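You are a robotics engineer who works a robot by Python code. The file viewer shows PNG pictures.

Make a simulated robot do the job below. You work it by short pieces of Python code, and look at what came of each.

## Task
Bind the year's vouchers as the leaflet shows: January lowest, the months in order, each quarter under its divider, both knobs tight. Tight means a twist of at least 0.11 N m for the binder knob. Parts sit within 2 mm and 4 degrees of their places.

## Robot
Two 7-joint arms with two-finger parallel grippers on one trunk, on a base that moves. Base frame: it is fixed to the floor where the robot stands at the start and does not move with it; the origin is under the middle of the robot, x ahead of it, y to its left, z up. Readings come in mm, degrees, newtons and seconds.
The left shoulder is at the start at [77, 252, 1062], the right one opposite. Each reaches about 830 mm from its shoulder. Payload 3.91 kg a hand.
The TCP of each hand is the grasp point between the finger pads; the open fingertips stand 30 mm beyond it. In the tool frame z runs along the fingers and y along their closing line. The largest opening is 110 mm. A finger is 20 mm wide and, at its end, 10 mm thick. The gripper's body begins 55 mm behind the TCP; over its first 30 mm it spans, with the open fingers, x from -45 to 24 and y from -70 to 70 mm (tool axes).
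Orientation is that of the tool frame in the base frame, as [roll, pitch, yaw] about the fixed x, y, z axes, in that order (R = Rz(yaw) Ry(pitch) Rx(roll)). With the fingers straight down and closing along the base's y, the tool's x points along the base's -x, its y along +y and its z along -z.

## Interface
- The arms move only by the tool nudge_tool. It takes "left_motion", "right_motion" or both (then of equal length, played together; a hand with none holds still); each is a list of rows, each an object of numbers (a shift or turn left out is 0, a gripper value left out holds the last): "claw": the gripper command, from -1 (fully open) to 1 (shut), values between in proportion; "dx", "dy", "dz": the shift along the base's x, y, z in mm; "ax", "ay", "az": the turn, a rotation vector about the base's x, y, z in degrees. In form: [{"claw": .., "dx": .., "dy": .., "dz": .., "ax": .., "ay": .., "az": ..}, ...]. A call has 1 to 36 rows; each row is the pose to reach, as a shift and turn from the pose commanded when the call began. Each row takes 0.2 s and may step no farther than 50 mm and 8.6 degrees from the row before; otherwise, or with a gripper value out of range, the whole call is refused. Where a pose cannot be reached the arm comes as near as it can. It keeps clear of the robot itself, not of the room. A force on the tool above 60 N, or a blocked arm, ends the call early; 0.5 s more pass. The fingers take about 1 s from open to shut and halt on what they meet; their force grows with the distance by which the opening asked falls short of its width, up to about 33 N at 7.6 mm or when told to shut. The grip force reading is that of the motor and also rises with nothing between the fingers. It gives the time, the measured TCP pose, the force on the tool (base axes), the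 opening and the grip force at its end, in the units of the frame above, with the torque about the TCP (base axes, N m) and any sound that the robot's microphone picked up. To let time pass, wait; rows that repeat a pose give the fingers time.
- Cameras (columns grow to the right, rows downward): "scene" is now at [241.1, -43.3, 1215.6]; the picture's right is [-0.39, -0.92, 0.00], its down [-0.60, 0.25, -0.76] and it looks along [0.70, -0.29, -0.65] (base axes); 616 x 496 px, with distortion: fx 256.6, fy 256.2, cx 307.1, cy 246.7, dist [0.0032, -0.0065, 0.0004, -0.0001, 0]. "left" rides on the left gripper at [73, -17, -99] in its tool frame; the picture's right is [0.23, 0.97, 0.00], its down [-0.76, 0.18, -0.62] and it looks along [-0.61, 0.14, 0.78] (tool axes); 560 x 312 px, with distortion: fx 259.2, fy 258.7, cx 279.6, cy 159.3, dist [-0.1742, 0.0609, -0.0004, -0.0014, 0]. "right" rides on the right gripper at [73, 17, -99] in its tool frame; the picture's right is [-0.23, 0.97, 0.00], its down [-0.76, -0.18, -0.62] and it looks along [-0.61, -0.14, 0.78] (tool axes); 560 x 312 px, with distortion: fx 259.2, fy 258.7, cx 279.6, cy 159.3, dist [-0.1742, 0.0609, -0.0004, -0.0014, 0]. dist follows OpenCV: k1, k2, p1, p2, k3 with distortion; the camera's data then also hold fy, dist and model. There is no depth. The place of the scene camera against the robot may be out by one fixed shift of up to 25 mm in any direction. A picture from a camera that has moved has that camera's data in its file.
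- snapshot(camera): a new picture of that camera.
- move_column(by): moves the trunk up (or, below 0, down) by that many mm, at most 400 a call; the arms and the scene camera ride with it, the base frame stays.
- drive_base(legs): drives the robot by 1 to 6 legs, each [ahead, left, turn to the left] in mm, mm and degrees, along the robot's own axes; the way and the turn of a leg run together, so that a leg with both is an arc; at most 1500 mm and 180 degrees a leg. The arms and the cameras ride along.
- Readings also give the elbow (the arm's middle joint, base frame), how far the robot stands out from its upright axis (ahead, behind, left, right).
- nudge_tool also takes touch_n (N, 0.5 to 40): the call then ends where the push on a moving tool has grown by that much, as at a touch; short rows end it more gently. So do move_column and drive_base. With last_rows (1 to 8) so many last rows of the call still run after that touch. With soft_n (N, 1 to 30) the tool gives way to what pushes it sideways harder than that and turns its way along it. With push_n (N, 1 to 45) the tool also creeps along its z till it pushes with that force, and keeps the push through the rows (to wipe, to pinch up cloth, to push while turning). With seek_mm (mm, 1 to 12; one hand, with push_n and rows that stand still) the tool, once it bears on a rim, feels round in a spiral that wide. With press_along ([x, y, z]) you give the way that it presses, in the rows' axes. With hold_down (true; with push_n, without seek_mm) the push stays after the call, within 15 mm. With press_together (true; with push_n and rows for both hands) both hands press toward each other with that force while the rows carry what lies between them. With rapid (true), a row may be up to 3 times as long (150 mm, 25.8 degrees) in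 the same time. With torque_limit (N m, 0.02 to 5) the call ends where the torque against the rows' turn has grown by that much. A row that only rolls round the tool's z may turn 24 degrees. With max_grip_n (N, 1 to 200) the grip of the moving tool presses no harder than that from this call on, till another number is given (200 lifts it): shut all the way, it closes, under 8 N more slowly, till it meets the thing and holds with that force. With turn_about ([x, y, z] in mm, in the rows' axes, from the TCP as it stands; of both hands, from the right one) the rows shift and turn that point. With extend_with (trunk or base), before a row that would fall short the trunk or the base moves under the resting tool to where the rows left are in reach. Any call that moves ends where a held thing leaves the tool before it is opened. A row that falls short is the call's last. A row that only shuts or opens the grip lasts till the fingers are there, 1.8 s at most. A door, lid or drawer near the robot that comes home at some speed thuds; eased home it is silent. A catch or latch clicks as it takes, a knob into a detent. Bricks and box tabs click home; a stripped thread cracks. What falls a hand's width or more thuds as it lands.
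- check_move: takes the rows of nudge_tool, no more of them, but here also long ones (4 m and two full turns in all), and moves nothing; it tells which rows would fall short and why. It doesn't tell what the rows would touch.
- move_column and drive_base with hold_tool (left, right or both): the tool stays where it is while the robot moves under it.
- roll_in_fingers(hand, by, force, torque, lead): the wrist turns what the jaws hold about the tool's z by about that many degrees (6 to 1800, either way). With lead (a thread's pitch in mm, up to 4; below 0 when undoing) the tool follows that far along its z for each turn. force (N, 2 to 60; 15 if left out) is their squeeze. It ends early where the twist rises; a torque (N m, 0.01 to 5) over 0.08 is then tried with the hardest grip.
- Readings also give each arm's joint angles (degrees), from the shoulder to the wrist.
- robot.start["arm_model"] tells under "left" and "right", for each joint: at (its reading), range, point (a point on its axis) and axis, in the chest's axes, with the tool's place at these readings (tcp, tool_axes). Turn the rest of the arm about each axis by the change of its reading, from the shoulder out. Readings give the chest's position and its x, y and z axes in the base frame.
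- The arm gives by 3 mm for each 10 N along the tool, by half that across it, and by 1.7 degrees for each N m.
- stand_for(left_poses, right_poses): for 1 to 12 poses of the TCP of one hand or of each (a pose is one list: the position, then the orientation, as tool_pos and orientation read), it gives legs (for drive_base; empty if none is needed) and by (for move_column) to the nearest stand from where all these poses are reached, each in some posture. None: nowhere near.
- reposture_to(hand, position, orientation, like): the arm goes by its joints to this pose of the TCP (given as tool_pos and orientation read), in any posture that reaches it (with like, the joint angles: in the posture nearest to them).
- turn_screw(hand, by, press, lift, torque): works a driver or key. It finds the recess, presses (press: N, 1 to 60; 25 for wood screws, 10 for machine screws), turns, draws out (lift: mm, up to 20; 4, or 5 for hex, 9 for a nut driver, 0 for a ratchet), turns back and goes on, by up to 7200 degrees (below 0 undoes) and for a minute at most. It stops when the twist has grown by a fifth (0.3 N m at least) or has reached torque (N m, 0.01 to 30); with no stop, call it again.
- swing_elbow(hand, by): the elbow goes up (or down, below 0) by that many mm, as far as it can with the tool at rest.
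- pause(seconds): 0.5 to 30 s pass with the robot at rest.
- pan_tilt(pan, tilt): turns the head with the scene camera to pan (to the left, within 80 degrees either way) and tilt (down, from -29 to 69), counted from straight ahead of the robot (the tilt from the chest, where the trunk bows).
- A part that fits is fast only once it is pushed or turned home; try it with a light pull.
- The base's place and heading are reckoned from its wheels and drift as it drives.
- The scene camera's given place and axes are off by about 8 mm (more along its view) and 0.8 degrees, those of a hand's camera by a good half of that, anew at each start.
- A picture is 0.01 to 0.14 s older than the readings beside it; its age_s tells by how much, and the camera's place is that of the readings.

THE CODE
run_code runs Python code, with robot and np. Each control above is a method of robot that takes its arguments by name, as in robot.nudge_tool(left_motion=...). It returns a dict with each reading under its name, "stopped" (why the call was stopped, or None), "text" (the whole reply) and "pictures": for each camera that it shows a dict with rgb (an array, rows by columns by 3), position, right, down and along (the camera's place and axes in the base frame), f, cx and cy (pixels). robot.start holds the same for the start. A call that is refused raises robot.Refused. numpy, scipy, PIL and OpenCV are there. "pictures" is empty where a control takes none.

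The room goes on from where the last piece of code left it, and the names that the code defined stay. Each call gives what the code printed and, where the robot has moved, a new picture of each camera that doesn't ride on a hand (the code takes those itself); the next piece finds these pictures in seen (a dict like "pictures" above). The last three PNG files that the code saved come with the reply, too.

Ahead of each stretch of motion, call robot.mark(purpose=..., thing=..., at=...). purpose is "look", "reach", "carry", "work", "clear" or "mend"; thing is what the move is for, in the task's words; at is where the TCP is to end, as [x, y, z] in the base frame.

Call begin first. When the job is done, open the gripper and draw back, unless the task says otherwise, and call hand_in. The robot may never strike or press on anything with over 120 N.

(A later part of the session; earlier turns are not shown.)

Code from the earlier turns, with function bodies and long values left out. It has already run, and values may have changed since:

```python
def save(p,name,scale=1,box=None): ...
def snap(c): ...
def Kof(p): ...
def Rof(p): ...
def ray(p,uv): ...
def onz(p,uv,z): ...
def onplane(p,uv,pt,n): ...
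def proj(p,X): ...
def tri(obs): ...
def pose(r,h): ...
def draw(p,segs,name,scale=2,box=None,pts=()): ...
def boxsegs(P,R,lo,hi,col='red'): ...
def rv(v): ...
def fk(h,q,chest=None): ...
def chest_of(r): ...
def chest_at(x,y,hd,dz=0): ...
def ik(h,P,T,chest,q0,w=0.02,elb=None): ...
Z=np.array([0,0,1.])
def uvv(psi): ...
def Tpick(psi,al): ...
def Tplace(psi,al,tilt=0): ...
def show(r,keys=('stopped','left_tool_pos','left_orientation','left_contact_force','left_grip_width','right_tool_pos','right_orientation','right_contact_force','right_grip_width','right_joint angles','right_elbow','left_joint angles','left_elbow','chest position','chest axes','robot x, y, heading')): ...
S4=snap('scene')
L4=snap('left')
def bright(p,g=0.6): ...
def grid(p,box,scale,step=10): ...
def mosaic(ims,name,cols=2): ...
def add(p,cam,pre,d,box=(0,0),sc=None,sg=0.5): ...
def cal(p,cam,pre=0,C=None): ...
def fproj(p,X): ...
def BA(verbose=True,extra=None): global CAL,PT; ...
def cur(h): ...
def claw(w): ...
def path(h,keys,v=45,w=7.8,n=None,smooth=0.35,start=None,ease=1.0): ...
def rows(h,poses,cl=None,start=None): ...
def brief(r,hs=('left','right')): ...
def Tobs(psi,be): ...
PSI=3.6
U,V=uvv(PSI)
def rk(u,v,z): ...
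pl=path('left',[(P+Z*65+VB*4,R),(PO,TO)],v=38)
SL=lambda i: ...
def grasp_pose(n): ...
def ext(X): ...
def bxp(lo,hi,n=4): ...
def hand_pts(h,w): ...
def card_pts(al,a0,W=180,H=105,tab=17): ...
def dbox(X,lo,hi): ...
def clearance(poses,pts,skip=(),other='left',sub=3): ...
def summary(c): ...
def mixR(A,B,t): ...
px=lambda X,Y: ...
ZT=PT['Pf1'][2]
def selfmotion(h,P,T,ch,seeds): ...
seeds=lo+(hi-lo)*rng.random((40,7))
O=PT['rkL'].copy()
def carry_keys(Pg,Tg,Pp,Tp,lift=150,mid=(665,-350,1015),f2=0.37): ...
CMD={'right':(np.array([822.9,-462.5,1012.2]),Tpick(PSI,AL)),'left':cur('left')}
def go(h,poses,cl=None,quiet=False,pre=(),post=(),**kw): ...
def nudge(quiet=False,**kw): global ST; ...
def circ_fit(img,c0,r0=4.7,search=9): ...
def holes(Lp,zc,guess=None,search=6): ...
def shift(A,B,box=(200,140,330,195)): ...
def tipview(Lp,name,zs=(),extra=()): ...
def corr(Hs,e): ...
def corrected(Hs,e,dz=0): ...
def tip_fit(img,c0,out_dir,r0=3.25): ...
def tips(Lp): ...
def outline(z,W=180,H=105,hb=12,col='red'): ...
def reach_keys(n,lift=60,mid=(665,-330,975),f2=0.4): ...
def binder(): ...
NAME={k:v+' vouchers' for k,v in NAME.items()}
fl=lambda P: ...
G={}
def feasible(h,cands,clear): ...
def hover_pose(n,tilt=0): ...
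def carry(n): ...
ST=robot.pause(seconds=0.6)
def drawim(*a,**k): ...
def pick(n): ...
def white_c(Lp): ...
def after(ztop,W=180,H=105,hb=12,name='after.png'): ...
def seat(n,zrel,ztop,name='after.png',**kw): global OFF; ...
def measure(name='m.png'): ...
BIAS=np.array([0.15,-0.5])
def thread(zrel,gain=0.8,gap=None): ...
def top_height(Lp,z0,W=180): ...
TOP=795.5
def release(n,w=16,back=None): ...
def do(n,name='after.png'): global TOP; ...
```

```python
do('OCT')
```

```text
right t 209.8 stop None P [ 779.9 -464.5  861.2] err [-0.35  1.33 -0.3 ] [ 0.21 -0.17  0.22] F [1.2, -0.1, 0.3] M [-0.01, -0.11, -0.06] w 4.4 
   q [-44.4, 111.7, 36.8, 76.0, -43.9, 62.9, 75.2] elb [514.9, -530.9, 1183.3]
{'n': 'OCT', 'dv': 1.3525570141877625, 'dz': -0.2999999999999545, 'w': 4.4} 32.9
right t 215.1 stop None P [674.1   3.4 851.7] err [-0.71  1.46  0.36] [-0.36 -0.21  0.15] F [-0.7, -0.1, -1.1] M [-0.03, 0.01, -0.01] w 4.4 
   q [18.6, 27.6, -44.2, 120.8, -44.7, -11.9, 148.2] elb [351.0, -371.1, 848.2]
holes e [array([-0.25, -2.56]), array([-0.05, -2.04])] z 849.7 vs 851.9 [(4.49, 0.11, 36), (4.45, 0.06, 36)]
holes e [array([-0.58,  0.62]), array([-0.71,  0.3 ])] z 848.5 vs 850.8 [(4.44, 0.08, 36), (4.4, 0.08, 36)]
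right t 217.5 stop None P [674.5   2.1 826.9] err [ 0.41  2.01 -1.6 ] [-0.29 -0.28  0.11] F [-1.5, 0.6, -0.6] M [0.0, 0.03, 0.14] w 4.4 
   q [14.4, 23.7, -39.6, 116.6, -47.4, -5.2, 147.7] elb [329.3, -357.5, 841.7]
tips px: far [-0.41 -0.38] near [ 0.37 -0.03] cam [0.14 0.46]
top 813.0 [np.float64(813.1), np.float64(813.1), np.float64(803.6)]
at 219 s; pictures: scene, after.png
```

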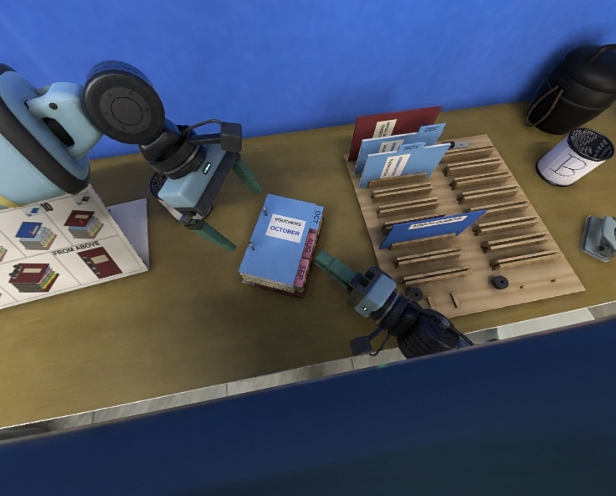

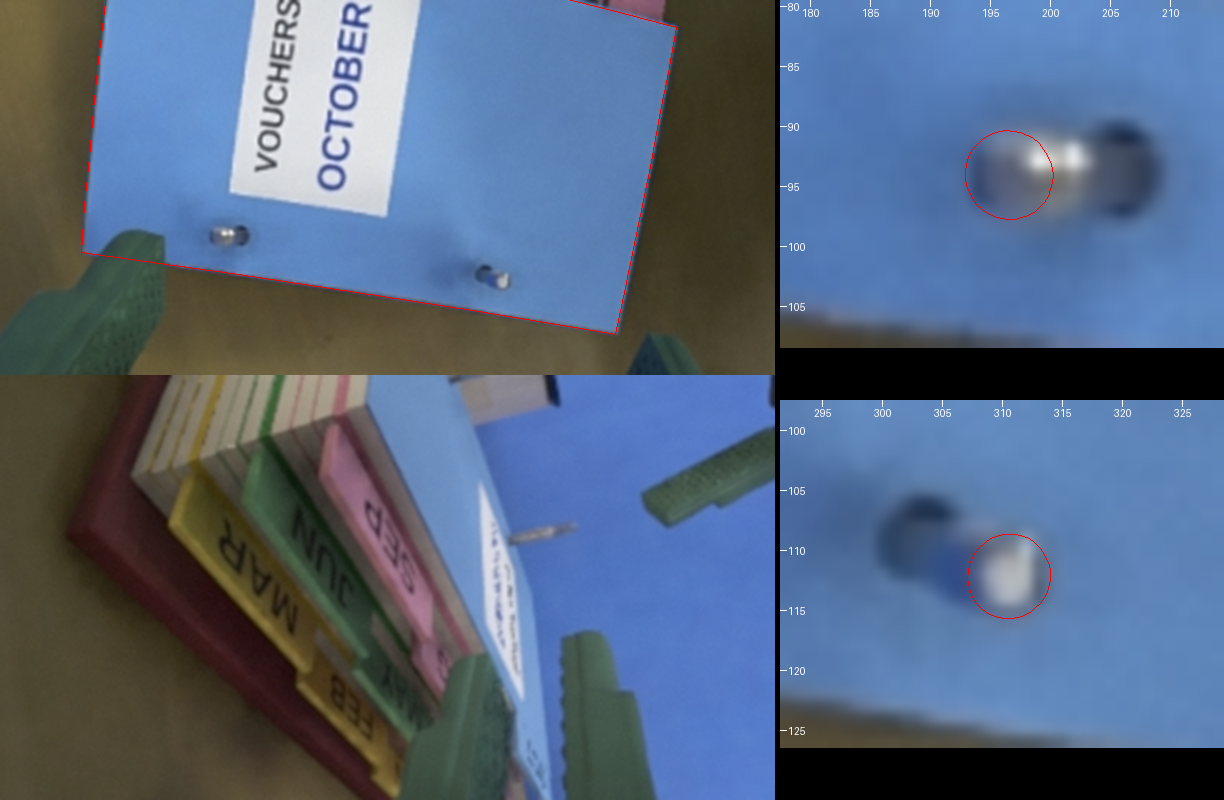

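```python
do('NOV')
```

```text
right t 224.3 stop None P [ 852.9 -261.   860.5] err [ 1.57  1.57 -1.  ] [ 0.31 -0.07  0.16] F [-0.4, -0.3, 0.3] M [-0.04, -0.07, 0.0] w 4.2 
   q [85.7, 51.5, -65.2, 81.2, -84.7, 77.6, 112.9] elb [578.0, -466.2, 1051.8]
{'n': 'NOV', 'dv': 1.467288323701145, 'dz': -1.0, 'w': 4.2} 32.8
right t 229.6 stop None P [674.1   2.5 850.3] err [-0.67  0.87 -0.94] [-0.14 -0.14 -0.05] F [0.1, 0.9, -0.6] M [-0.03, 0.05, -0.01] w 4.2 
   q [17.4, 27.0, -42.8, 120.9, -42.2, -10.8, 145.3] elb [343.8, -370.2, 849.2]
holes e [array([ 1.39, -0.11]), array([1.55, 0.29])] z 849.8 vs 850.4 [(4.45, 0.08, 36), (4.36, 0.07, 36)]
NOTE ["stopped in row 5 (right hand): the force on the tool changed by as much as was asked; the commanded pose now lies on the row's line, as far along as the tool got"]
right t 231.4 stop stopped in row 5 (right hand): the force on the tool changed by as much as was asked; the commanded pose now lies on the row's line, as far along as the tool got P [674.9   3.7 835.9] err [-0.77  2.25  2.4 ] [-0.15 -0.14 -0.04] F [-0.5, -0.8, -0.1] M [-0.06, 0.03, 0.02] w 4.2 
   q [15.3, 24.4, -40.6, 118.1, -43.7, -7.6, 144.7] elb [332.0, -361.3, 841.0]
holes e [array([-1.88,  0.08]), array([-1.28,  1.68])] z 829.2 vs 836.0 [(5.05, 0.26, 36), (5.44, 0.67, 34)]
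holes e [array([-2.07,  0.09]), array([-1.77,  0.87])] z 828.2 vs 836.0 [(5.04, 0.27, 36), (5.29, 0.68, 35)]
TOUCH
at 231 s; pictures: scene, m.png
```

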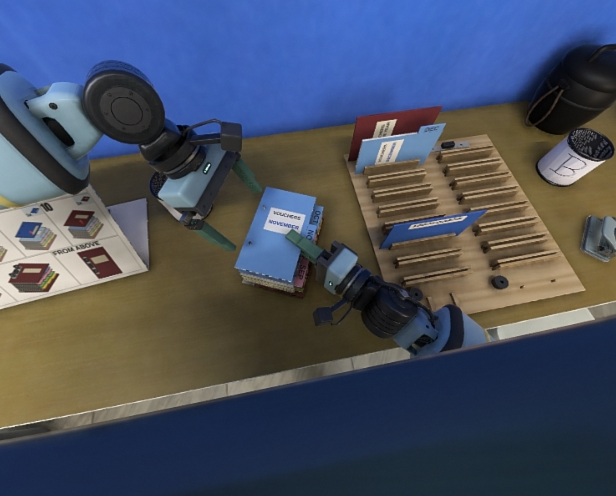

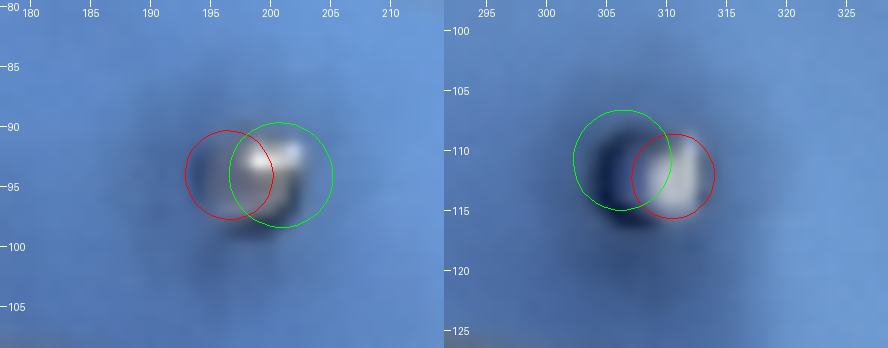

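```python
release('NOV',w=15); TOP+=5; after(TOP); print(top_height(G['La'],TOP),cur('right')[0]-CMD['right'][0])
```

```text
tips px: far [-1.12 -1.24] near [0.14 0.14] cam [0.04 0.42]
[np.float64(818.1), np.float64(818.0), np.float64(808.9)] [-0.67  0.39 -0.8 ]
at 233 s; pictures: scene, after.png
```

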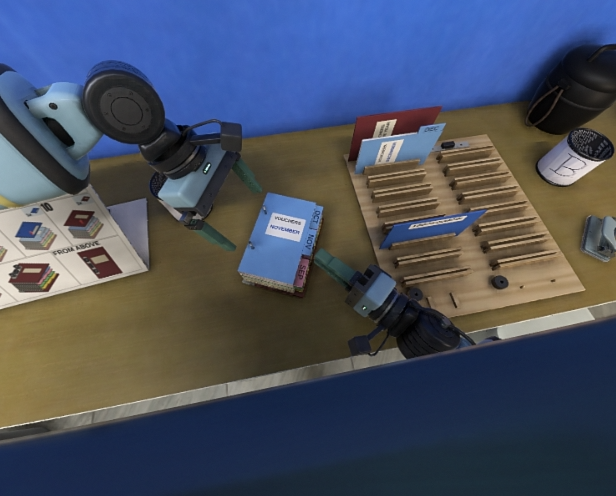

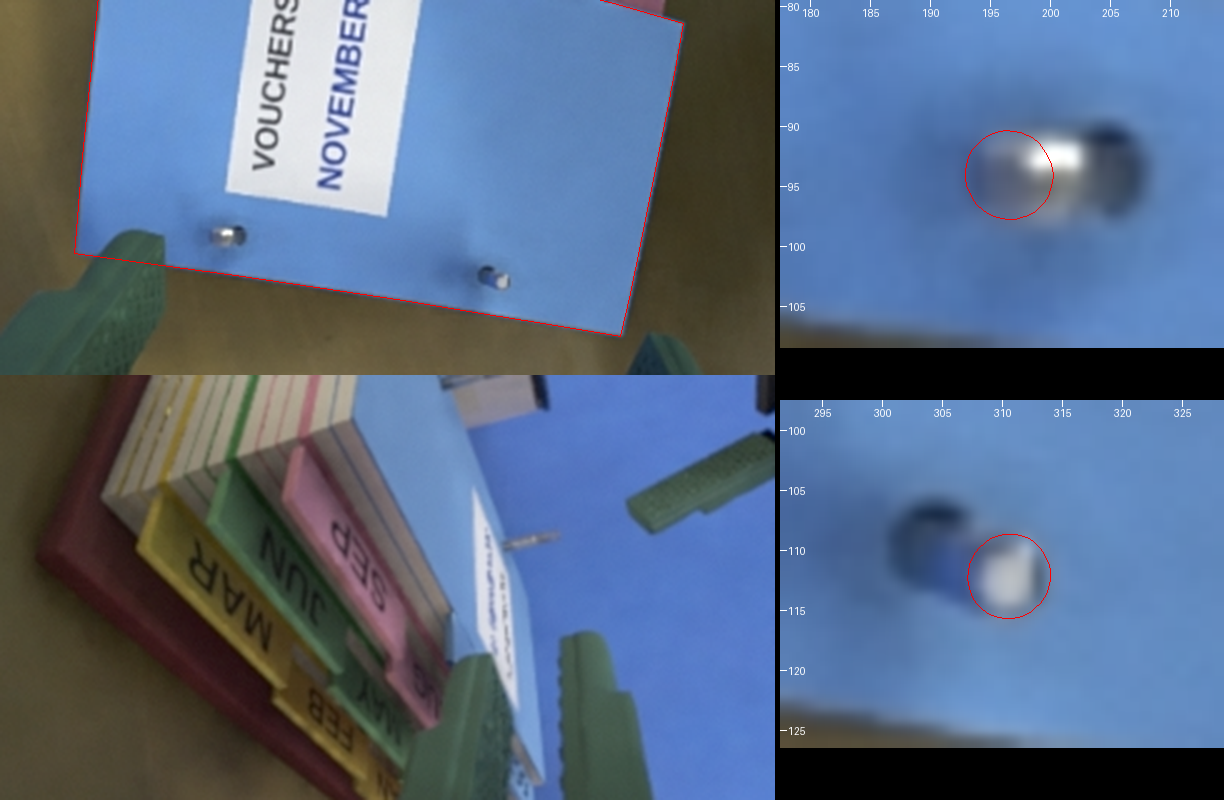

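```python
do('DEC')
```

```text
right t 238.2 stop None P [ 894.2 -260.1  860.2] err [ 1.1  -0.16 -1.3 ] [ 0.21 -0.08  0.16] F [1.6, 0.4, 0.2] M [0.01, -0.03, -0.04] w 4.5 
   q [91.9, 45.2, -70.5, 67.7, -81.8, 78.0, 106.6] elb [607.3, -438.8, 1061.4]
{'n': 'DEC', 'dv': -0.2277360772741191, 'dz': -1.2999999999999545, 'w': 4.5} 33.1
right t 243.6 stop None P [673.5   2.8 848.3] err [-0.24  0.55 -3.09] [-0.14 -0.14  0.15] F [-0.3, 0.8, -0.5] M [-0.01, 0.04, 0.0] w 4.5 
   q [17.3, 26.8, -42.7, 120.7, -42.4, -10.4, 145.4] elb [344.9, -369.1, 846.9]
holes e [array([-0.74,  0.89]), array([-0.54,  1.4 ])] z 848.3 vs 848.6 [(4.44, 0.15, 36), (4.32, 0.07, 36)]
right t 245.0 stop None P [673.5   4.2 838.3] err [ 0.64  1.2  -0.2 ] [-0.29 -0.13  0.04] F [0.0, 0.4, -0.8] M [-0.02, 0.02, 0.01] w 4.5 
   q [15.4, 24.7, -41.1, 118.8, -43.8, -8.2, 144.8] elb [330.4, -356.8, 843.2]
tips px: far [-0.63 -0.63] near [0.22 0.1 ] cam [0.06 0.31]
top 823.0 [np.float64(823.1), np.float64(822.7), np.float64(813.9)]
at 247 s; pictures: scene, after.png
```

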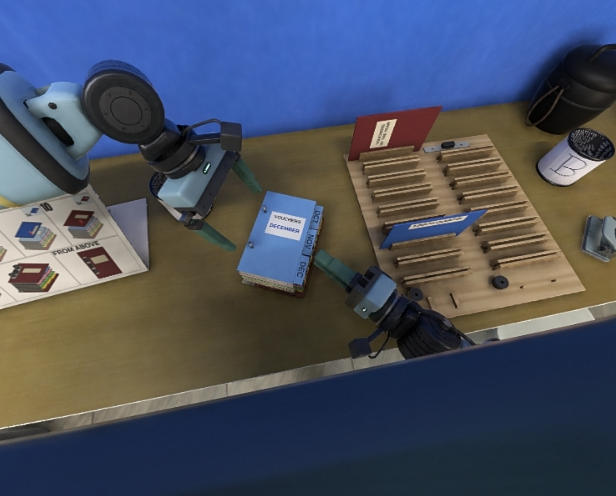

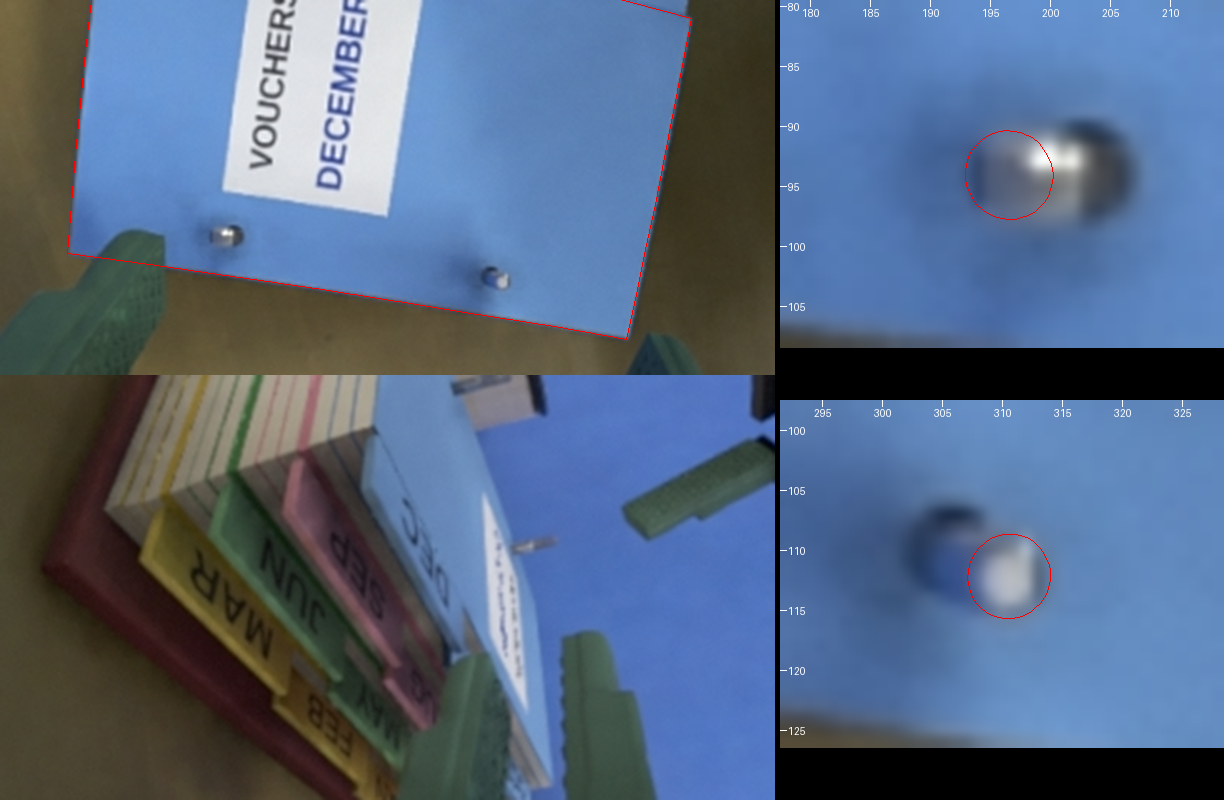

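```python
def thread_dip(zrel,tilt,gain=0.8,bias=True):
    P,R=corrected(G['Hs'],[x*gain+(BIAS if bias else 0) for x in G['e']],0); u=binder()[2]
    gap=max(G['zest']-G['w']-ZT+1.5,1.5); P1=np.r_[P[:2],zrel]
    ps=[(P-Z*min(0.7,gap*0.2),R)]
    if P[2]-gap>zrel+1: ps.append((P-Z*gap,R))
    ps+=[(P1,R),(P1,rv(-u*tilt/2)@R),(P1,rv(-u*tilt)@R)]
    r=go('right',ps,touch_n=5); G['Pt']=P
    return r
pick('Q4'); carry('Q4'); measure()
if G['ok'] and max(np.linalg.norm(x) for x in G['e'])>2.0:
    go('right',[corrected(G['Hs'],[x*0.8 for x in G['e']],-1.2)],quiet=True); measure()
if G['ok']:
    r=thread_dip(841.5,3)
    Lp=snap('left'); tipview(Lp,'m.png',(837,)); save(bright(snap('right'),0.8),'r.png',3,(100,0,400,200))
```

```text
right t 251.7 stop None P [ 683.9 -273.3  860.7] err [-0.36 -0.22 -0.8 ] [ 0.21 -0.08  0.06] F [3.4, -0.6, -0.1] M [-0.01, -0.18, -0.06] w 1.6 
   q [73.7, 77.3, -66.2, 120.2, -85.6, 63.7, 125.8] elb [459.6, -552.0, 1094.8]
{'n': 'Q4', 'dv': -0.19684263551266054, 'dz': -0.7999999999999545, 'w': 1.6} 32.5
right t 257.0 stop None P [671.8   4.6 848.9] err [-1.48  2.39 -1.04] [-0.36 -0.21  0.15] F [0.1, 1.0, -1.1] M [-0.03, 0.03, -0.01] w 1.7 
   q [17.5, 26.8, -43.4, 120.6, -43.3, -11.0, 146.1] elb [347.7, -369.9, 843.9]
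holes e [array([ 1.21, -1.81]), array([ 1.31, -1.54])] z 846.0 vs 847.7 [(4.55, 0.16, 36), (4.39, 0.12, 36)]
holes e [array([ 0.18, -0.06]), array([ 0.19, -0.01])] z 844.6 vs 846.5 [(4.47, 0.13, 36), (4.53, 0.11, 36)]
right t 259.0 stop None P [674.2   2.9 841.1] err [-0.05  2.36 -0.4 ] [-0.08 -0.09  0.06] F [0.7, 0.9, -0.4] M [-0.05, 0.03, -0.03] w 1.7 
   q [20.2, 29.2, -46.4, 121.0, -42.1, -15.1, 146.0] elb [359.4, -382.1, 850.9]
at 259 s; pictures: scene, m.png, r.png
```

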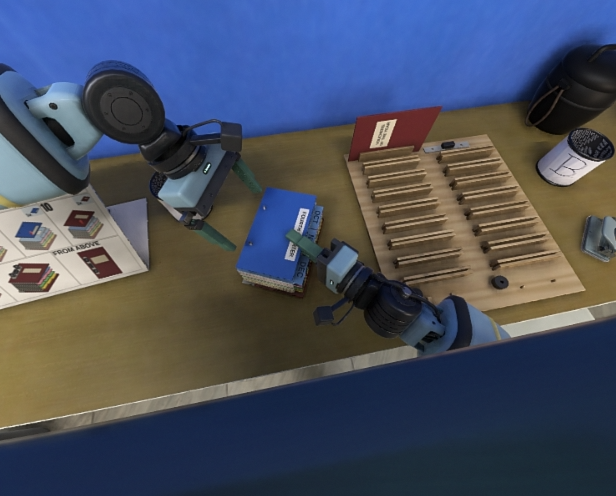

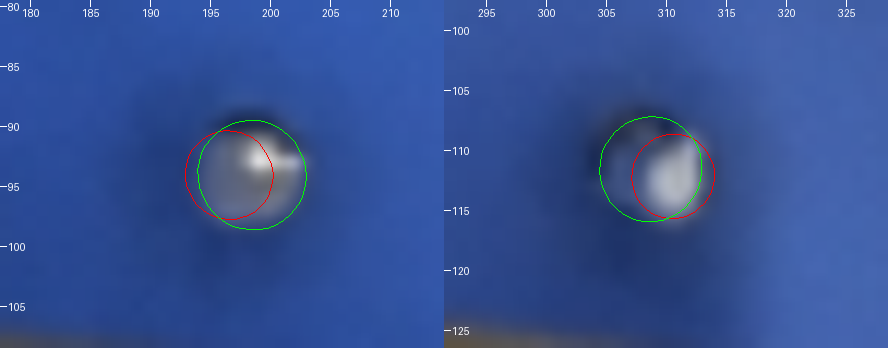

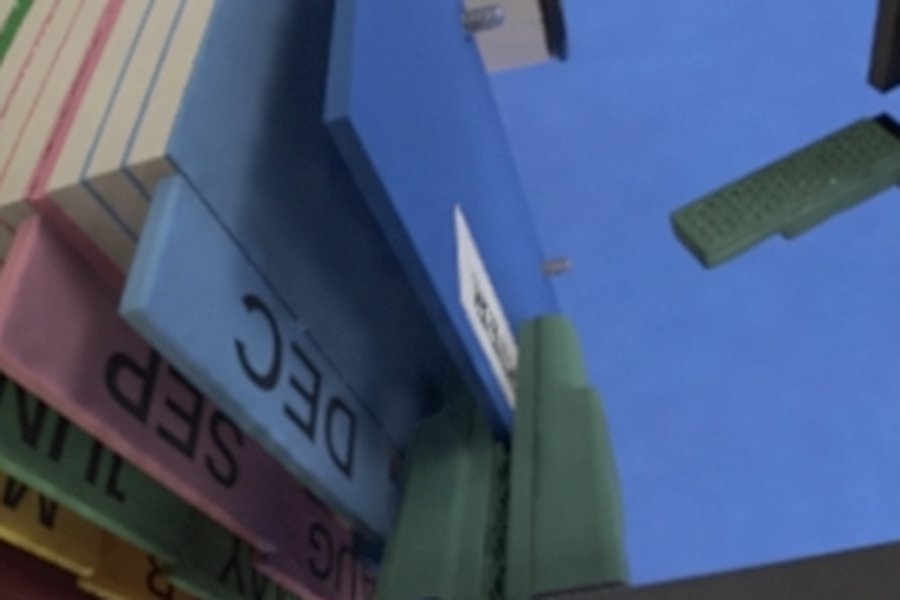

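```python
release('Q4',w=12); TOP+=2.5; after(TOP); th=top_height(G['La'],TOP); print(th)
assert abs(th[0]-TOP)<1.5 and abs(th[1]-TOP)<1.5
_hp=hover_pose
def hover_pose(n,tilt=0):
    P,R=_hp(n); return P+Z*(3 if n=='COV' else 0),R
pick('COV'); carry('COV'); measure(); grid(G['L'],(110,0,450,200),3).save('l.png')
```

```text
tips px: far [ 0.51 -0.2 ] near [0.18 0.26] cam [0.14 0.36]
[np.float64(825.2), np.float64(825.2), np.float64(816.6)]
right t 266.2 stop None P [ 935.7 -257.5  883.8] err [ 0.84 -0.19 -0.9 ] [ 0.12 -0.35  0.23] F [0.1, -0.6, -0.4] M [0.03, -0.09, -0.09] w 3.4 
   q [106.3, 38.6, -91.5, 53.1, -66.1, 74.8, 98.9] elb [641.8, -404.7, 1110.4]
{'n': 'COV', 'dv': -0.23867314382707766, 'dz': -0.900000000000091, 'w': 3.4} 33.7
right t 271.9 stop None P [665.3 -15.1 852.9] err [-1.34 -0.23 -0.94] [-0.21  0.07  0.05] F [-0.1, -0.2, -1.1] M [-0.03, 0.03, 0.01] w 3.4 
   q [10.4, 24.0, -34.8, 123.3, -0.5, -7.2, 100.6] elb [304.5, -360.0, 844.8]
holes e [array([ 0.67, -1.65]), array([ 0.77, -1.37])] z 850.5 vs 852.6 [(4.58, 0.16, 36), (4.58, 0.16, 36)]
at 272 s; pictures: scene, after.png, m.png, l.png
```

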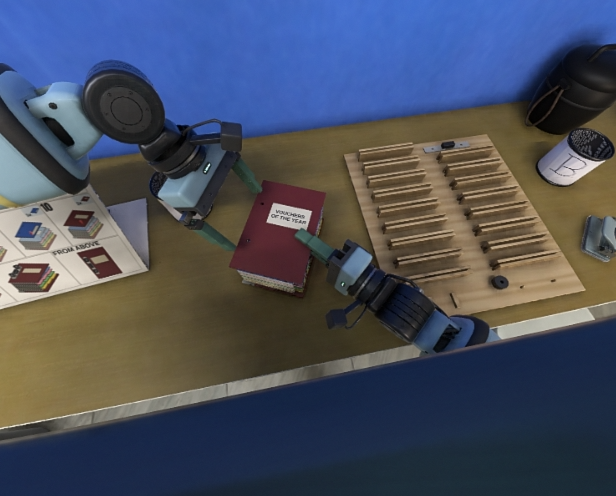

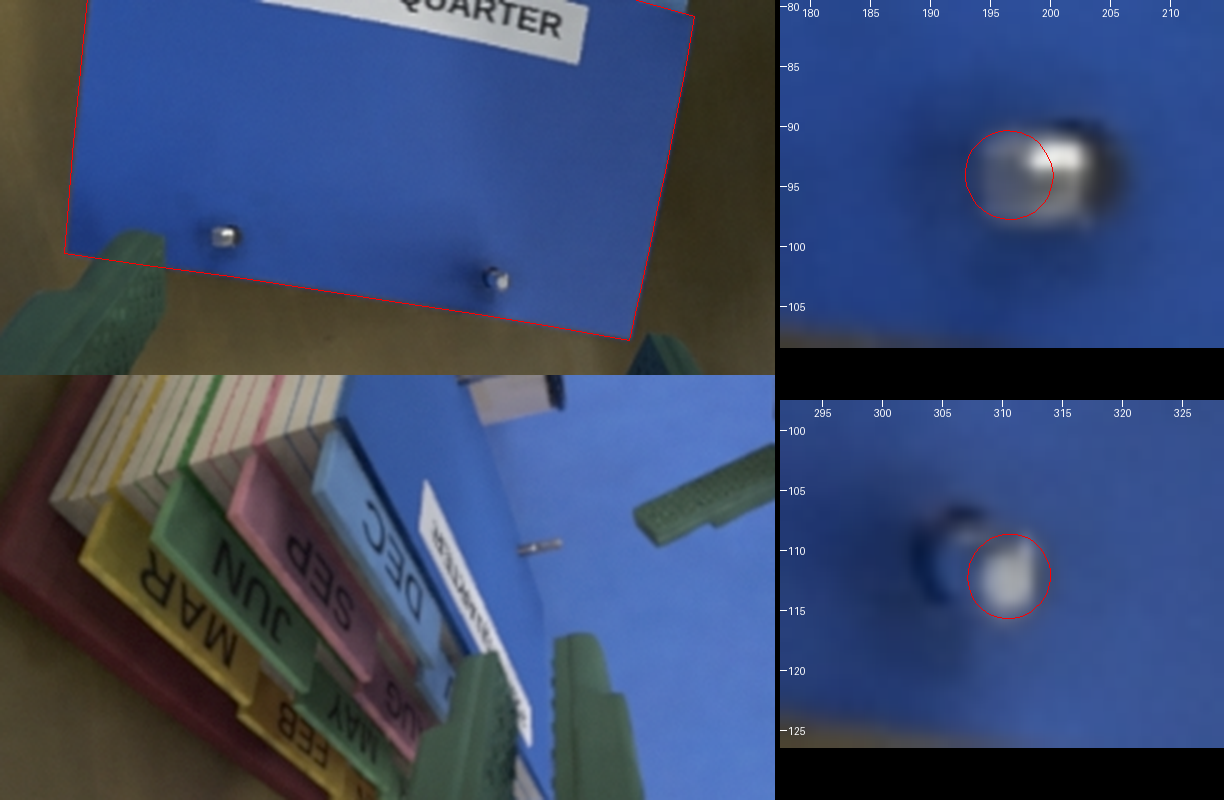

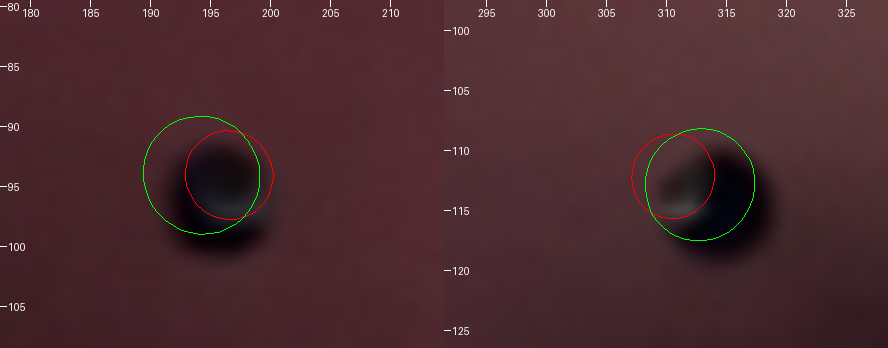

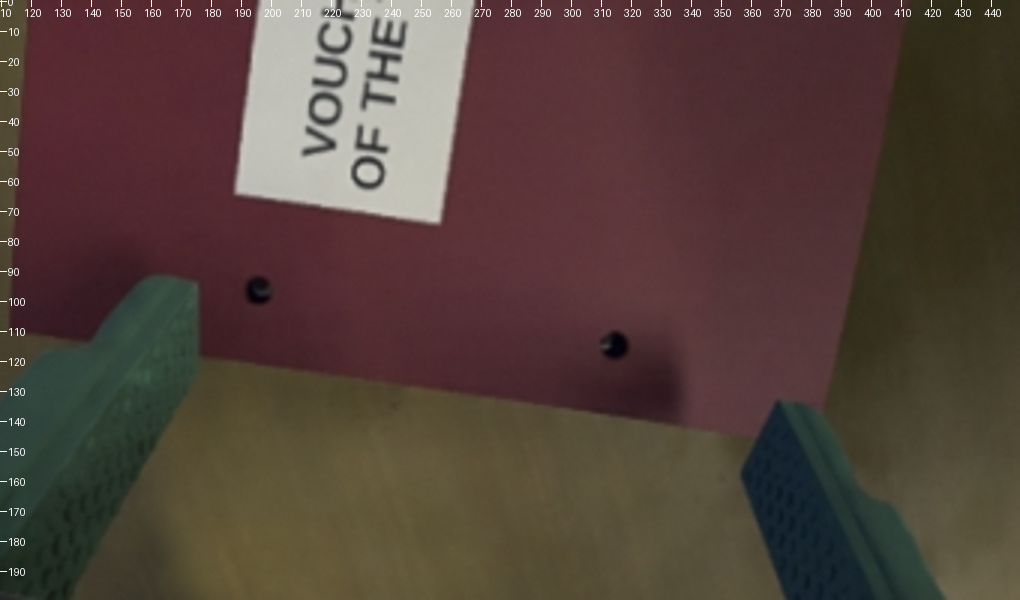

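```python
r=thread_dip(842,2.5)
Lp=snap('left'); tipview(Lp,'m.png',(837,)); save(bright(snap('right'),0.8),'r.png',3,(100,0,400,200))
```

```text
right t 273.3 stop None P [667.2 -14.9 840.4] err [ 0.19  1.48 -1.6 ] [-0.05  0.   -0.06] F [-0.9, -0.2, -2.0] M [-0.07, 0.07, 0.0] w 3.4 
   q [10.3, 24.2, -34.9, 122.5, -0.7, -8.5, 99.8] elb [307.8, -361.8, 845.8]
at 273 s; pictures: scene, m.png, r.png
```

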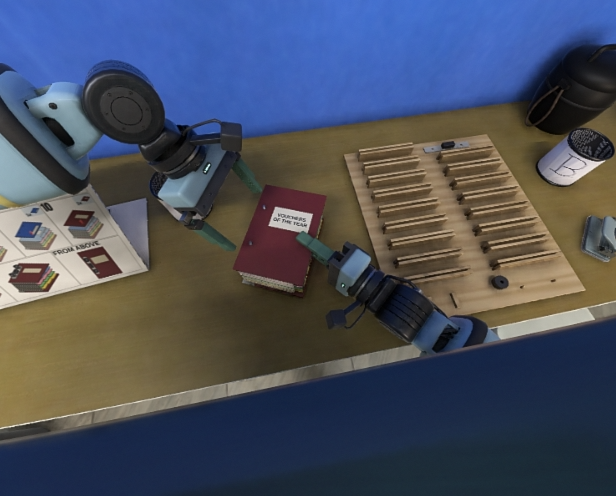

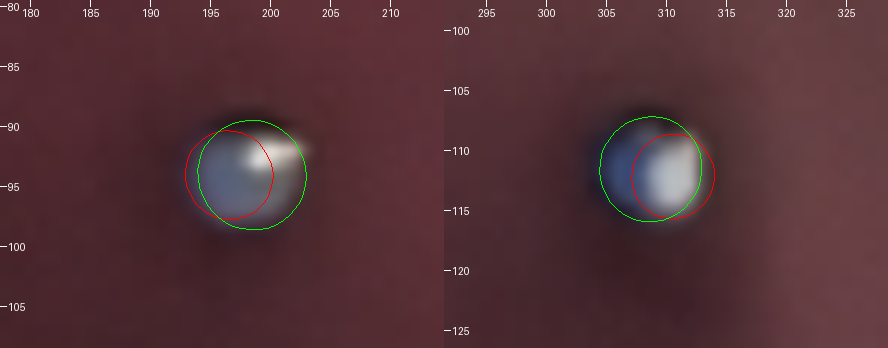

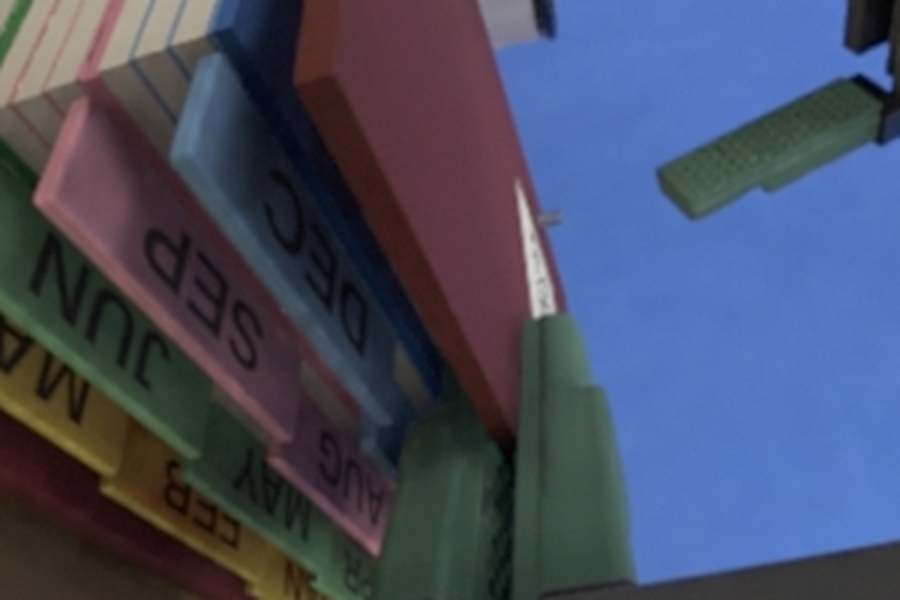

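```python
release('COV',w=13); TOP=829.5; after(TOP,190,128,16.6); print(top_height(G['La'],TOP,190))
S20=snap('scene'); r20=ST
mosaic([grid(S20,(412,125,487,170),10),grid(S20,(395,270,515,315),7)],'s.png',1)
print(ST['right_joint angles'],cur('right')[0])
```

```text
tips px: far [-0.03  0.14] near [0.17 0.3 ] cam [0.19 0.5 ]
[np.float64(828.8), np.float64(828.6), np.float64(821.0)]
[1.2, 29.4, -30.7, 128.8, -0.5, -5.0, 99.3] [628.6 -48.9 848.7]
at 275 s; pictures: scene, after.png, s.png
```

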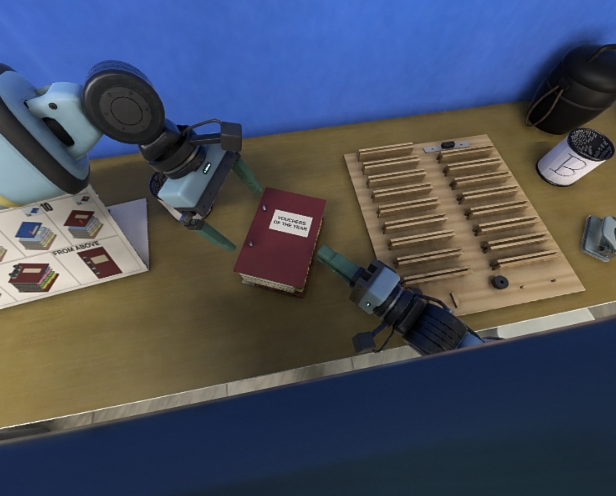

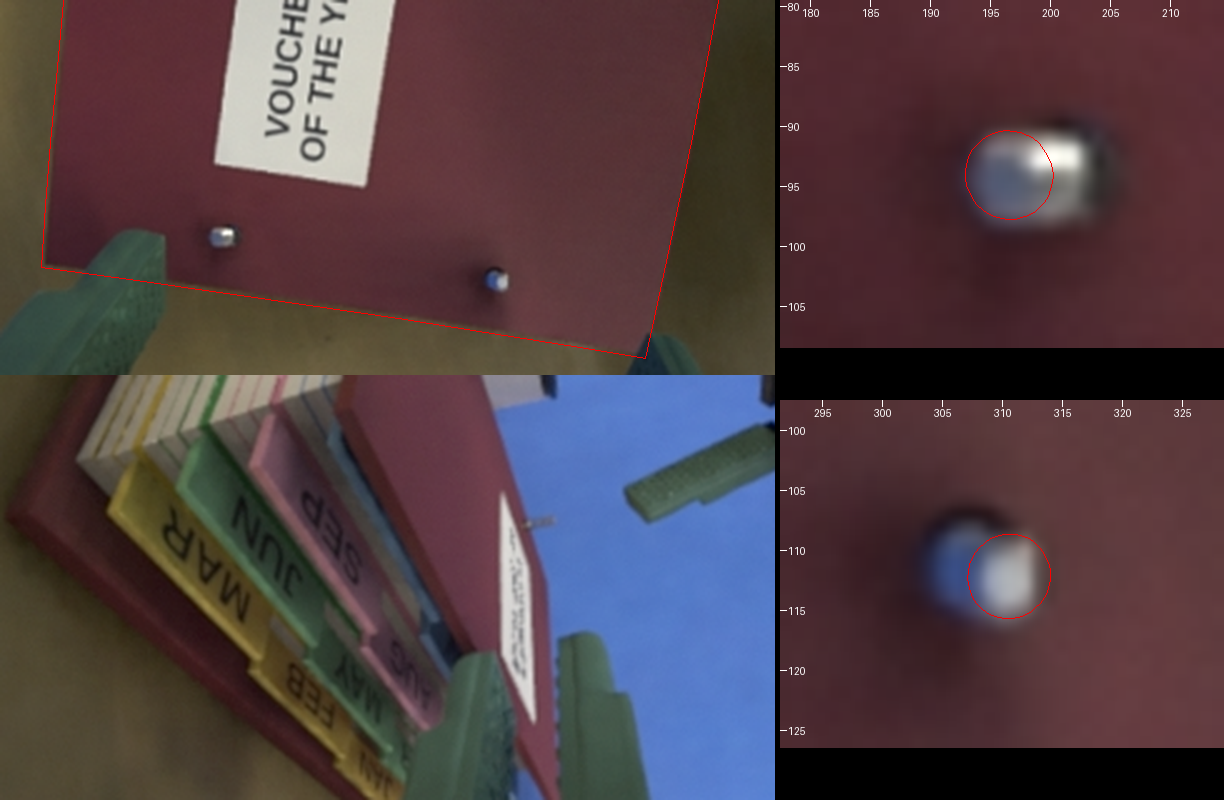

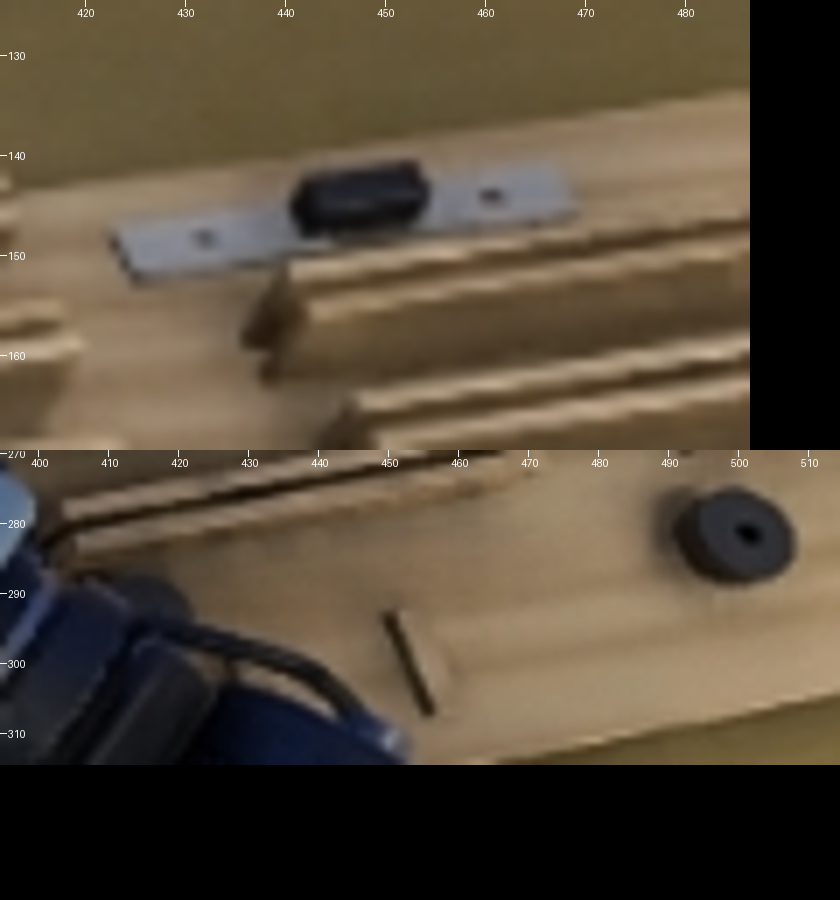

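```python
Sc=cal(S20,'scene'); g=lambda X,Y:np.array([X,Y])/10-.5+[412,125]
def torack(X): return np.array([(X-O)@U,(X-O)@V,X[2]]).round(1)
for k,uv,z in[('hole L',g(205,238),759),('hole R',g(491,196),759),('c1',g(113,226),759),('c2',g(135,277),759),('c3',g(578,212),759),('c4',g(556,166),759),('grip front bottom L',g(303,236),759),('grip top',g(365,180),773),('rail top rear',g(291,262),781),('rail base',g(243,342),756),('rail front top',g(308,320),781),('rail front base',g(263,382),756)]:
    print(k,onz(Sc,uv,z),torack(onz(Sc,uv,z)))
print('leaflet corner',tri([(cal(S4,'scene'),(42.5,114.7)),(cal(L4,'left'),(424,201.5))]))
def Tfw(psi,ga):
    u,v=uvv(psi); a=np.radians(ga); z=np.sin(a)*u-np.cos(a)*Z; y=v; return np.array([np.cross(y,z),y,z]).T
ch=chest_of(ST); qr=np.array(ST['right_joint angles']); M,ps,u,v=binder()
for nm,P,T in[('barpick',rk(400,-240,783),Tfw(PSI,33)),('barplace',M-v*14+Z*30,Tfw(ps+90,33)),('knobpick1',np.array([568,-209,790.]),Tfw(0,0)),('knob far',PT['Qf1']+Z*25,Tfw(45,0))]:
    s=selfmotion('right',P,T,ch,list(seeds[:12])+[qr]); s.sort(key=lambda x:x[1][2]); print(nm)
    for q,e in s[::max(1,len(s)//5)]: print('  ',q.round(0),e.round(0))
```

```text
hole L [ 940.61 -370.35  759.  ] [ 413.8 -230.8  759. ]
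hole R [ 946.1  -450.07  759.  ] [ 414.3 -310.7  759. ]
c1 [ 947.45 -347.7   759.  ] [ 422.1 -208.6  759. ]
c2 [ 929.74 -348.09  759.  ] [ 404.4 -207.9  759. ]
c3 [ 938.05 -470.85  759.  ] [ 405.  -330.9  759. ]
c4 [ 954.39 -471.14  759.  ] [ 421.3 -332.2  759. ]
grip front bottom L [ 938.3  -396.05  759.  ] [ 409.9 -256.3  759. ]
grip top [ 942.13 -406.95  773.  ] [ 413.1 -267.4  773. ]
rail top rear [ 910.24 -372.46  781.  ] [ 383.4 -231.   781. ]
rail base [ 907.88 -371.15  756.  ] [ 381.1 -229.5  756. ]
rail front top [ 891.57 -370.42  781.  ] [ 364.9 -227.8  781. ]
rail front base [ 894.48 -371.97  756.  ] [ 367.7 -229.5  756. ]
leaflet corner (array([ 838.2,  350.9, 1010.2]), [1.0, 1.0])
barpick
   [  52.   14.   13.   78. -164.   76.  164.] [ 531. -316.  878.]
   [ 60.  48. -39.  78.  47. -56.  18.] [ 526. -461.  972.]
   [  74.   55.  -64.   78. -126.   47. -152.] [ 542. -483. 1022.]
   [ 104.   56. -111.   78. -116.   31. -137.] [ 577. -483. 1100.]
   [ 120.   -4.  140.   78.  -60.  -39. -103.] [ 689. -214. 1159.]
   [ 123.    0.  147.   78.  -63.  -34. -107.] [ 689. -234. 1174.]
barplace
   [  43.   -7.  -29.  113. -159.  103.  156.] [ 478. -173.  848.]
   [ 57.  11. -47. 113.  38. -91.  -3.] [ 550. -265.  881.]
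   [ 81.  24. -74. 113.  52. -71.  17.] [ 628. -329.  981.]
   [  84.   25.  -77.  113. -127.   68. -161.] [ 634. -332.  993.]
   [ 115.   22. -112.  113. -121.   42. -140.] [ 680. -318. 1142.]
   [ 134.   11. -133.  113.   53.  -23.   64.] [ 678. -259. 1239.]
knobpick1
   [  36.   53.  -45.  140.   44. -101.   68.] [ 434. -484.  941.]
   [ 52.  59. -63. 140.  49. -93.  76.] [ 473. -503.  986.]
   [  53.   59.  -64.  140. -131.   92. -104.] [ 474. -503.  987.]
   [  79.   62.  -92.  140. -128.   82.  -95.] [ 519. -508. 1042.]
   [  82.   62.  -96.  140. -128.   80.  -94.] [ 525. -507. 1049.]
   [ -59.  131.   39.  140. -127.   59.  -77.] [ 604. -462. 1154.]
   [ 126.   45. -147.  140.   53.  -54.  108.] [ 617. -444. 1173.]
   [-46. 147.  22. 140.  48. -43. 120.] [ 645. -391. 1217.]
knob far
   [  74.   -2.  -52.   85.   40. -115.   19.] [ 616. -185.  949.]
   [ 98.   8. -84.  85.  73. -92.  35.] [ 676. -232. 1057.]
   [  98.    8.  -84.   85. -107.   92. -145.] [ 676. -232. 1058.]
   [ 116.    6. -107.   85.  -88.   73. -143.] [ 690. -222. 1146.]
   [ 138.   -8. -138.   85.  -53.   47. -154.] [ 661. -150. 1256.]
at 275 s; pictures: none, as the robot has not moved
```

```python
LEFT=set()
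TB=Tfw(PSI,33); PB=rk(405,-270.7,792.5)
P,R=CMD['right']; pre=PB+Z*55-U*8
def cands():
    for m,f in[((720,-250,960),0.45),((700,-300,960),0.5),((700,-200,960),0.35),((760,-300,950),0.6)]:
        yield (m,f),path('right',[(np.r_[P[:2]+[10,-10],925],mixR(R,TB,0.12)),(np.array(m,float),mixR(R,TB,f)),(pre+Z*25-U*15,TB),(pre,TB)],start=CMD['right'],smooth=0.5)
def clear(p):
    s=summary(clearance(p,hand_pts('right',50))); print(len(p),s); return True if s['table'][0]>25 and s['other'][0]>30 else s
pr=feasible('right',cands(),clear)
TO2=Tobs(ps,30); CO2=M+v*42+u*2+Z*200; PO2=CO2-TO2@np.array([73,-17,-99.]); print(PO2,cur('left')[0])
CMD['left']=cur('left')
pl=path('left',[(PO2,TO2)],n=6,start=CMD['left']); pl=pl+[pl[-1]]*(len(pr)-6)
robot.mark(purpose='reach',thing='pressure bar',at=fl(PB))
r=nudge(right_motion=rows('right',pr,claw(50),start=CMD['right']),left_motion=rows('left',pl,start=CMD['left']))
assert r['stopped'] is None
CMD['right']=pr[-1]; CMD['left']=pl[-1]; r21=r
R21=snap('right'); L21=snap('left'); grid(bright(R21,0.8),(130,0,430,200),4.5).save('r.png'); grid(L21,(130,0,430,200),4.5).save('l.png')
```

```text
14 {'rack': (999, 0), 'table': (60, 0), 'post': (127, 0), 'other': (131, 1)}
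  skip ((720, -250, 960), 0.45) right hand would fall short: row 3, 4, 5, 6 (row 3: joint 4 at its end (1 is at the shoulder); short by 33.0 mm and 5.0 degrees; another posture of the arm reaches the last pose; with extend_with the 
15 {'rack': (999, 0), 'table': (59, 0), 'post': (127, 0), 'other': (132, 1)}
  skip ((700, -300, 960), 0.5) right hand would fall short: row 3, 4, 5, 6, 7, 8 (row 3: joint 4 at its end (1 is at the shoulder); short by 30.0 mm and 5.0 degrees; another posture of the arm reaches the last pose; with extend_wit
14 {'rack': (999, 0), 'table': (60, 0), 'post': (127, 0), 'other': (131, 1)}
  skip ((700, -200, 960), 0.35) right hand would fall short: row 3, 4, 5, 6 (row 3: joint 4 at its end (1 is at the shoulder); short by 34.0 mm and 5.0 degrees; another posture of the arm reaches the last pose; with extend_with the 
14 {'rack': (999, 0), 'table': (59, 0), 'post': (127, 0), 'other': (132, 1)}
  skip ((760, -300, 950), 0.6) right hand would fall short: row 3, 4, 5 (row 3: joint 4 at its end (1 is at the shoulder); short by 29.0 mm and 5.0 degrees; another posture of the arm reaches the last pose; with extend_with the rob
Traceback (most recent call last):
  File "code65", line 10, in <module>
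    pr=feasible('right',cands(),clear)
  File "code35", line 16, in feasible
    raise RuntimeError('no path')
RuntimeError: no path
at 275 s; pictures: scene
```

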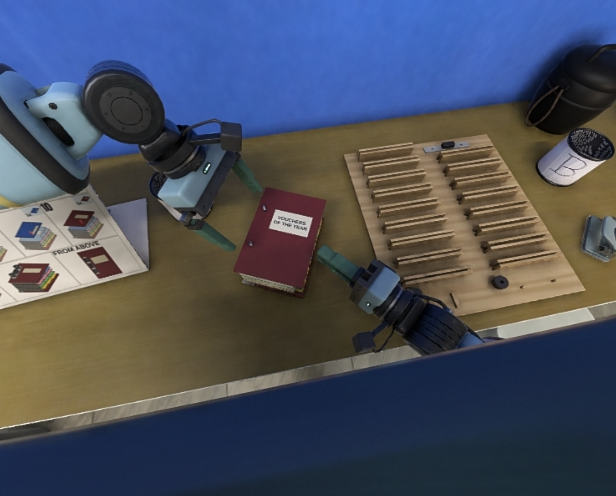

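```python
def bclear(poses,pts):
    M,ps,u,v=binder(); d=999
    for P,R in poses:
        X=P+pts@R.T; Y=np.c_[(X-M)@u,(X-M)@v,X[:,2]]; d=min(d,dbox(Y,(-96,-113,750),(96,18,830)).min())
    return round(float(d))
def cands():
    for a,fa,m,f in[((680,-125,880),0.15,(790,-280,900),0.6),((700,-130,885),0.2,(810,-280,900),0.6),((700,-130,875),0.1,(810,-260,900),0.5)]:
        yield (m,f),path('right',[(np.array(a,float),mixR(R,TB,fa)),(np.array(m,float),mixR(R,TB,f)),(pre+Z*22-U*25,TB),(pre,TB)],start=CMD['right'],smooth=0.5)
def clear(p):
    s=summary(clearance(p,hand_pts('right',50))); b=bclear(p,hand_pts('right',50)); print(len(p),s,b); return True if s['table'][0]>38 and s['other'][0]>30 and b>15 else s
pr=feasible('right',cands(),clear)
TO2=Tobs(ps,30); CO2=M+v*42+u*2+Z*200; PO2=CO2-TO2@np.array([73,-17,-99.]); print(PO2,cur('left')[0])
CMD['left']=cur('left')
pl=path('left',[(PO2,TO2)],n=6,start=CMD['left']); pl=pl+[pl[-1]]*(len(pr)-6)
robot.mark(purpose='reach',thing='pressure bar',at=fl(PB))
r=nudge(right_motion=rows('right',pr,list(np.minimum(claw(13),np.maximum(claw(50),np.linspace(claw(13)+0.2,claw(50)-0.6,len(pr))))),start=CMD['right']),left_motion=rows('left',pl,start=CMD['left']))
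assert r['stopped'] is None
CMD['right']=pr[-1]; CMD['left']=pl[-1]; r21=r; print(pre)
R21=snap('right'); L21=snap('left'); grid(bright(R21,0.8),(130,0,430,200),4.5).save('r.png'); grid(L21,(130,0,430,200),4.5).save('l.png')
```

```text
14 {'rack': (999, 0), 'table': (45, 0), 'post': (138, 0), 'other': (146, 0)} 26
[727.28 137.8  921.11] [720.6 106.8 908.5]
t 278.0 stopped None {}
left [727.3, 138.5, 921.2] [-179.9, -30.2, -111.4] F [0.5, 0.5, -0.2] M [0.01, 0.04, 0.01] w 109.8 gf 0.0 
  q [101.3, 40.3, -83.1, 103.5, 103.6, -72.5, 123.8] elb [579.9, 472.7, 1089.0]
right [927.8, -409.1, 847.5] [-180.0, 32.8, -175.8] F [0.7, -0.2, 0.3] M [0.03, 0.01, 0.01] w 50.4 gf 0.0 
  q [76.5, 59.9, -58.4, 82.1, 60.6, -53.5, 21.7] elb [529.7, -502.6, 1045.1]
[ 926.31 -411.25  847.5 ]
at 278 s; pictures: scene, r.png, l.png
```

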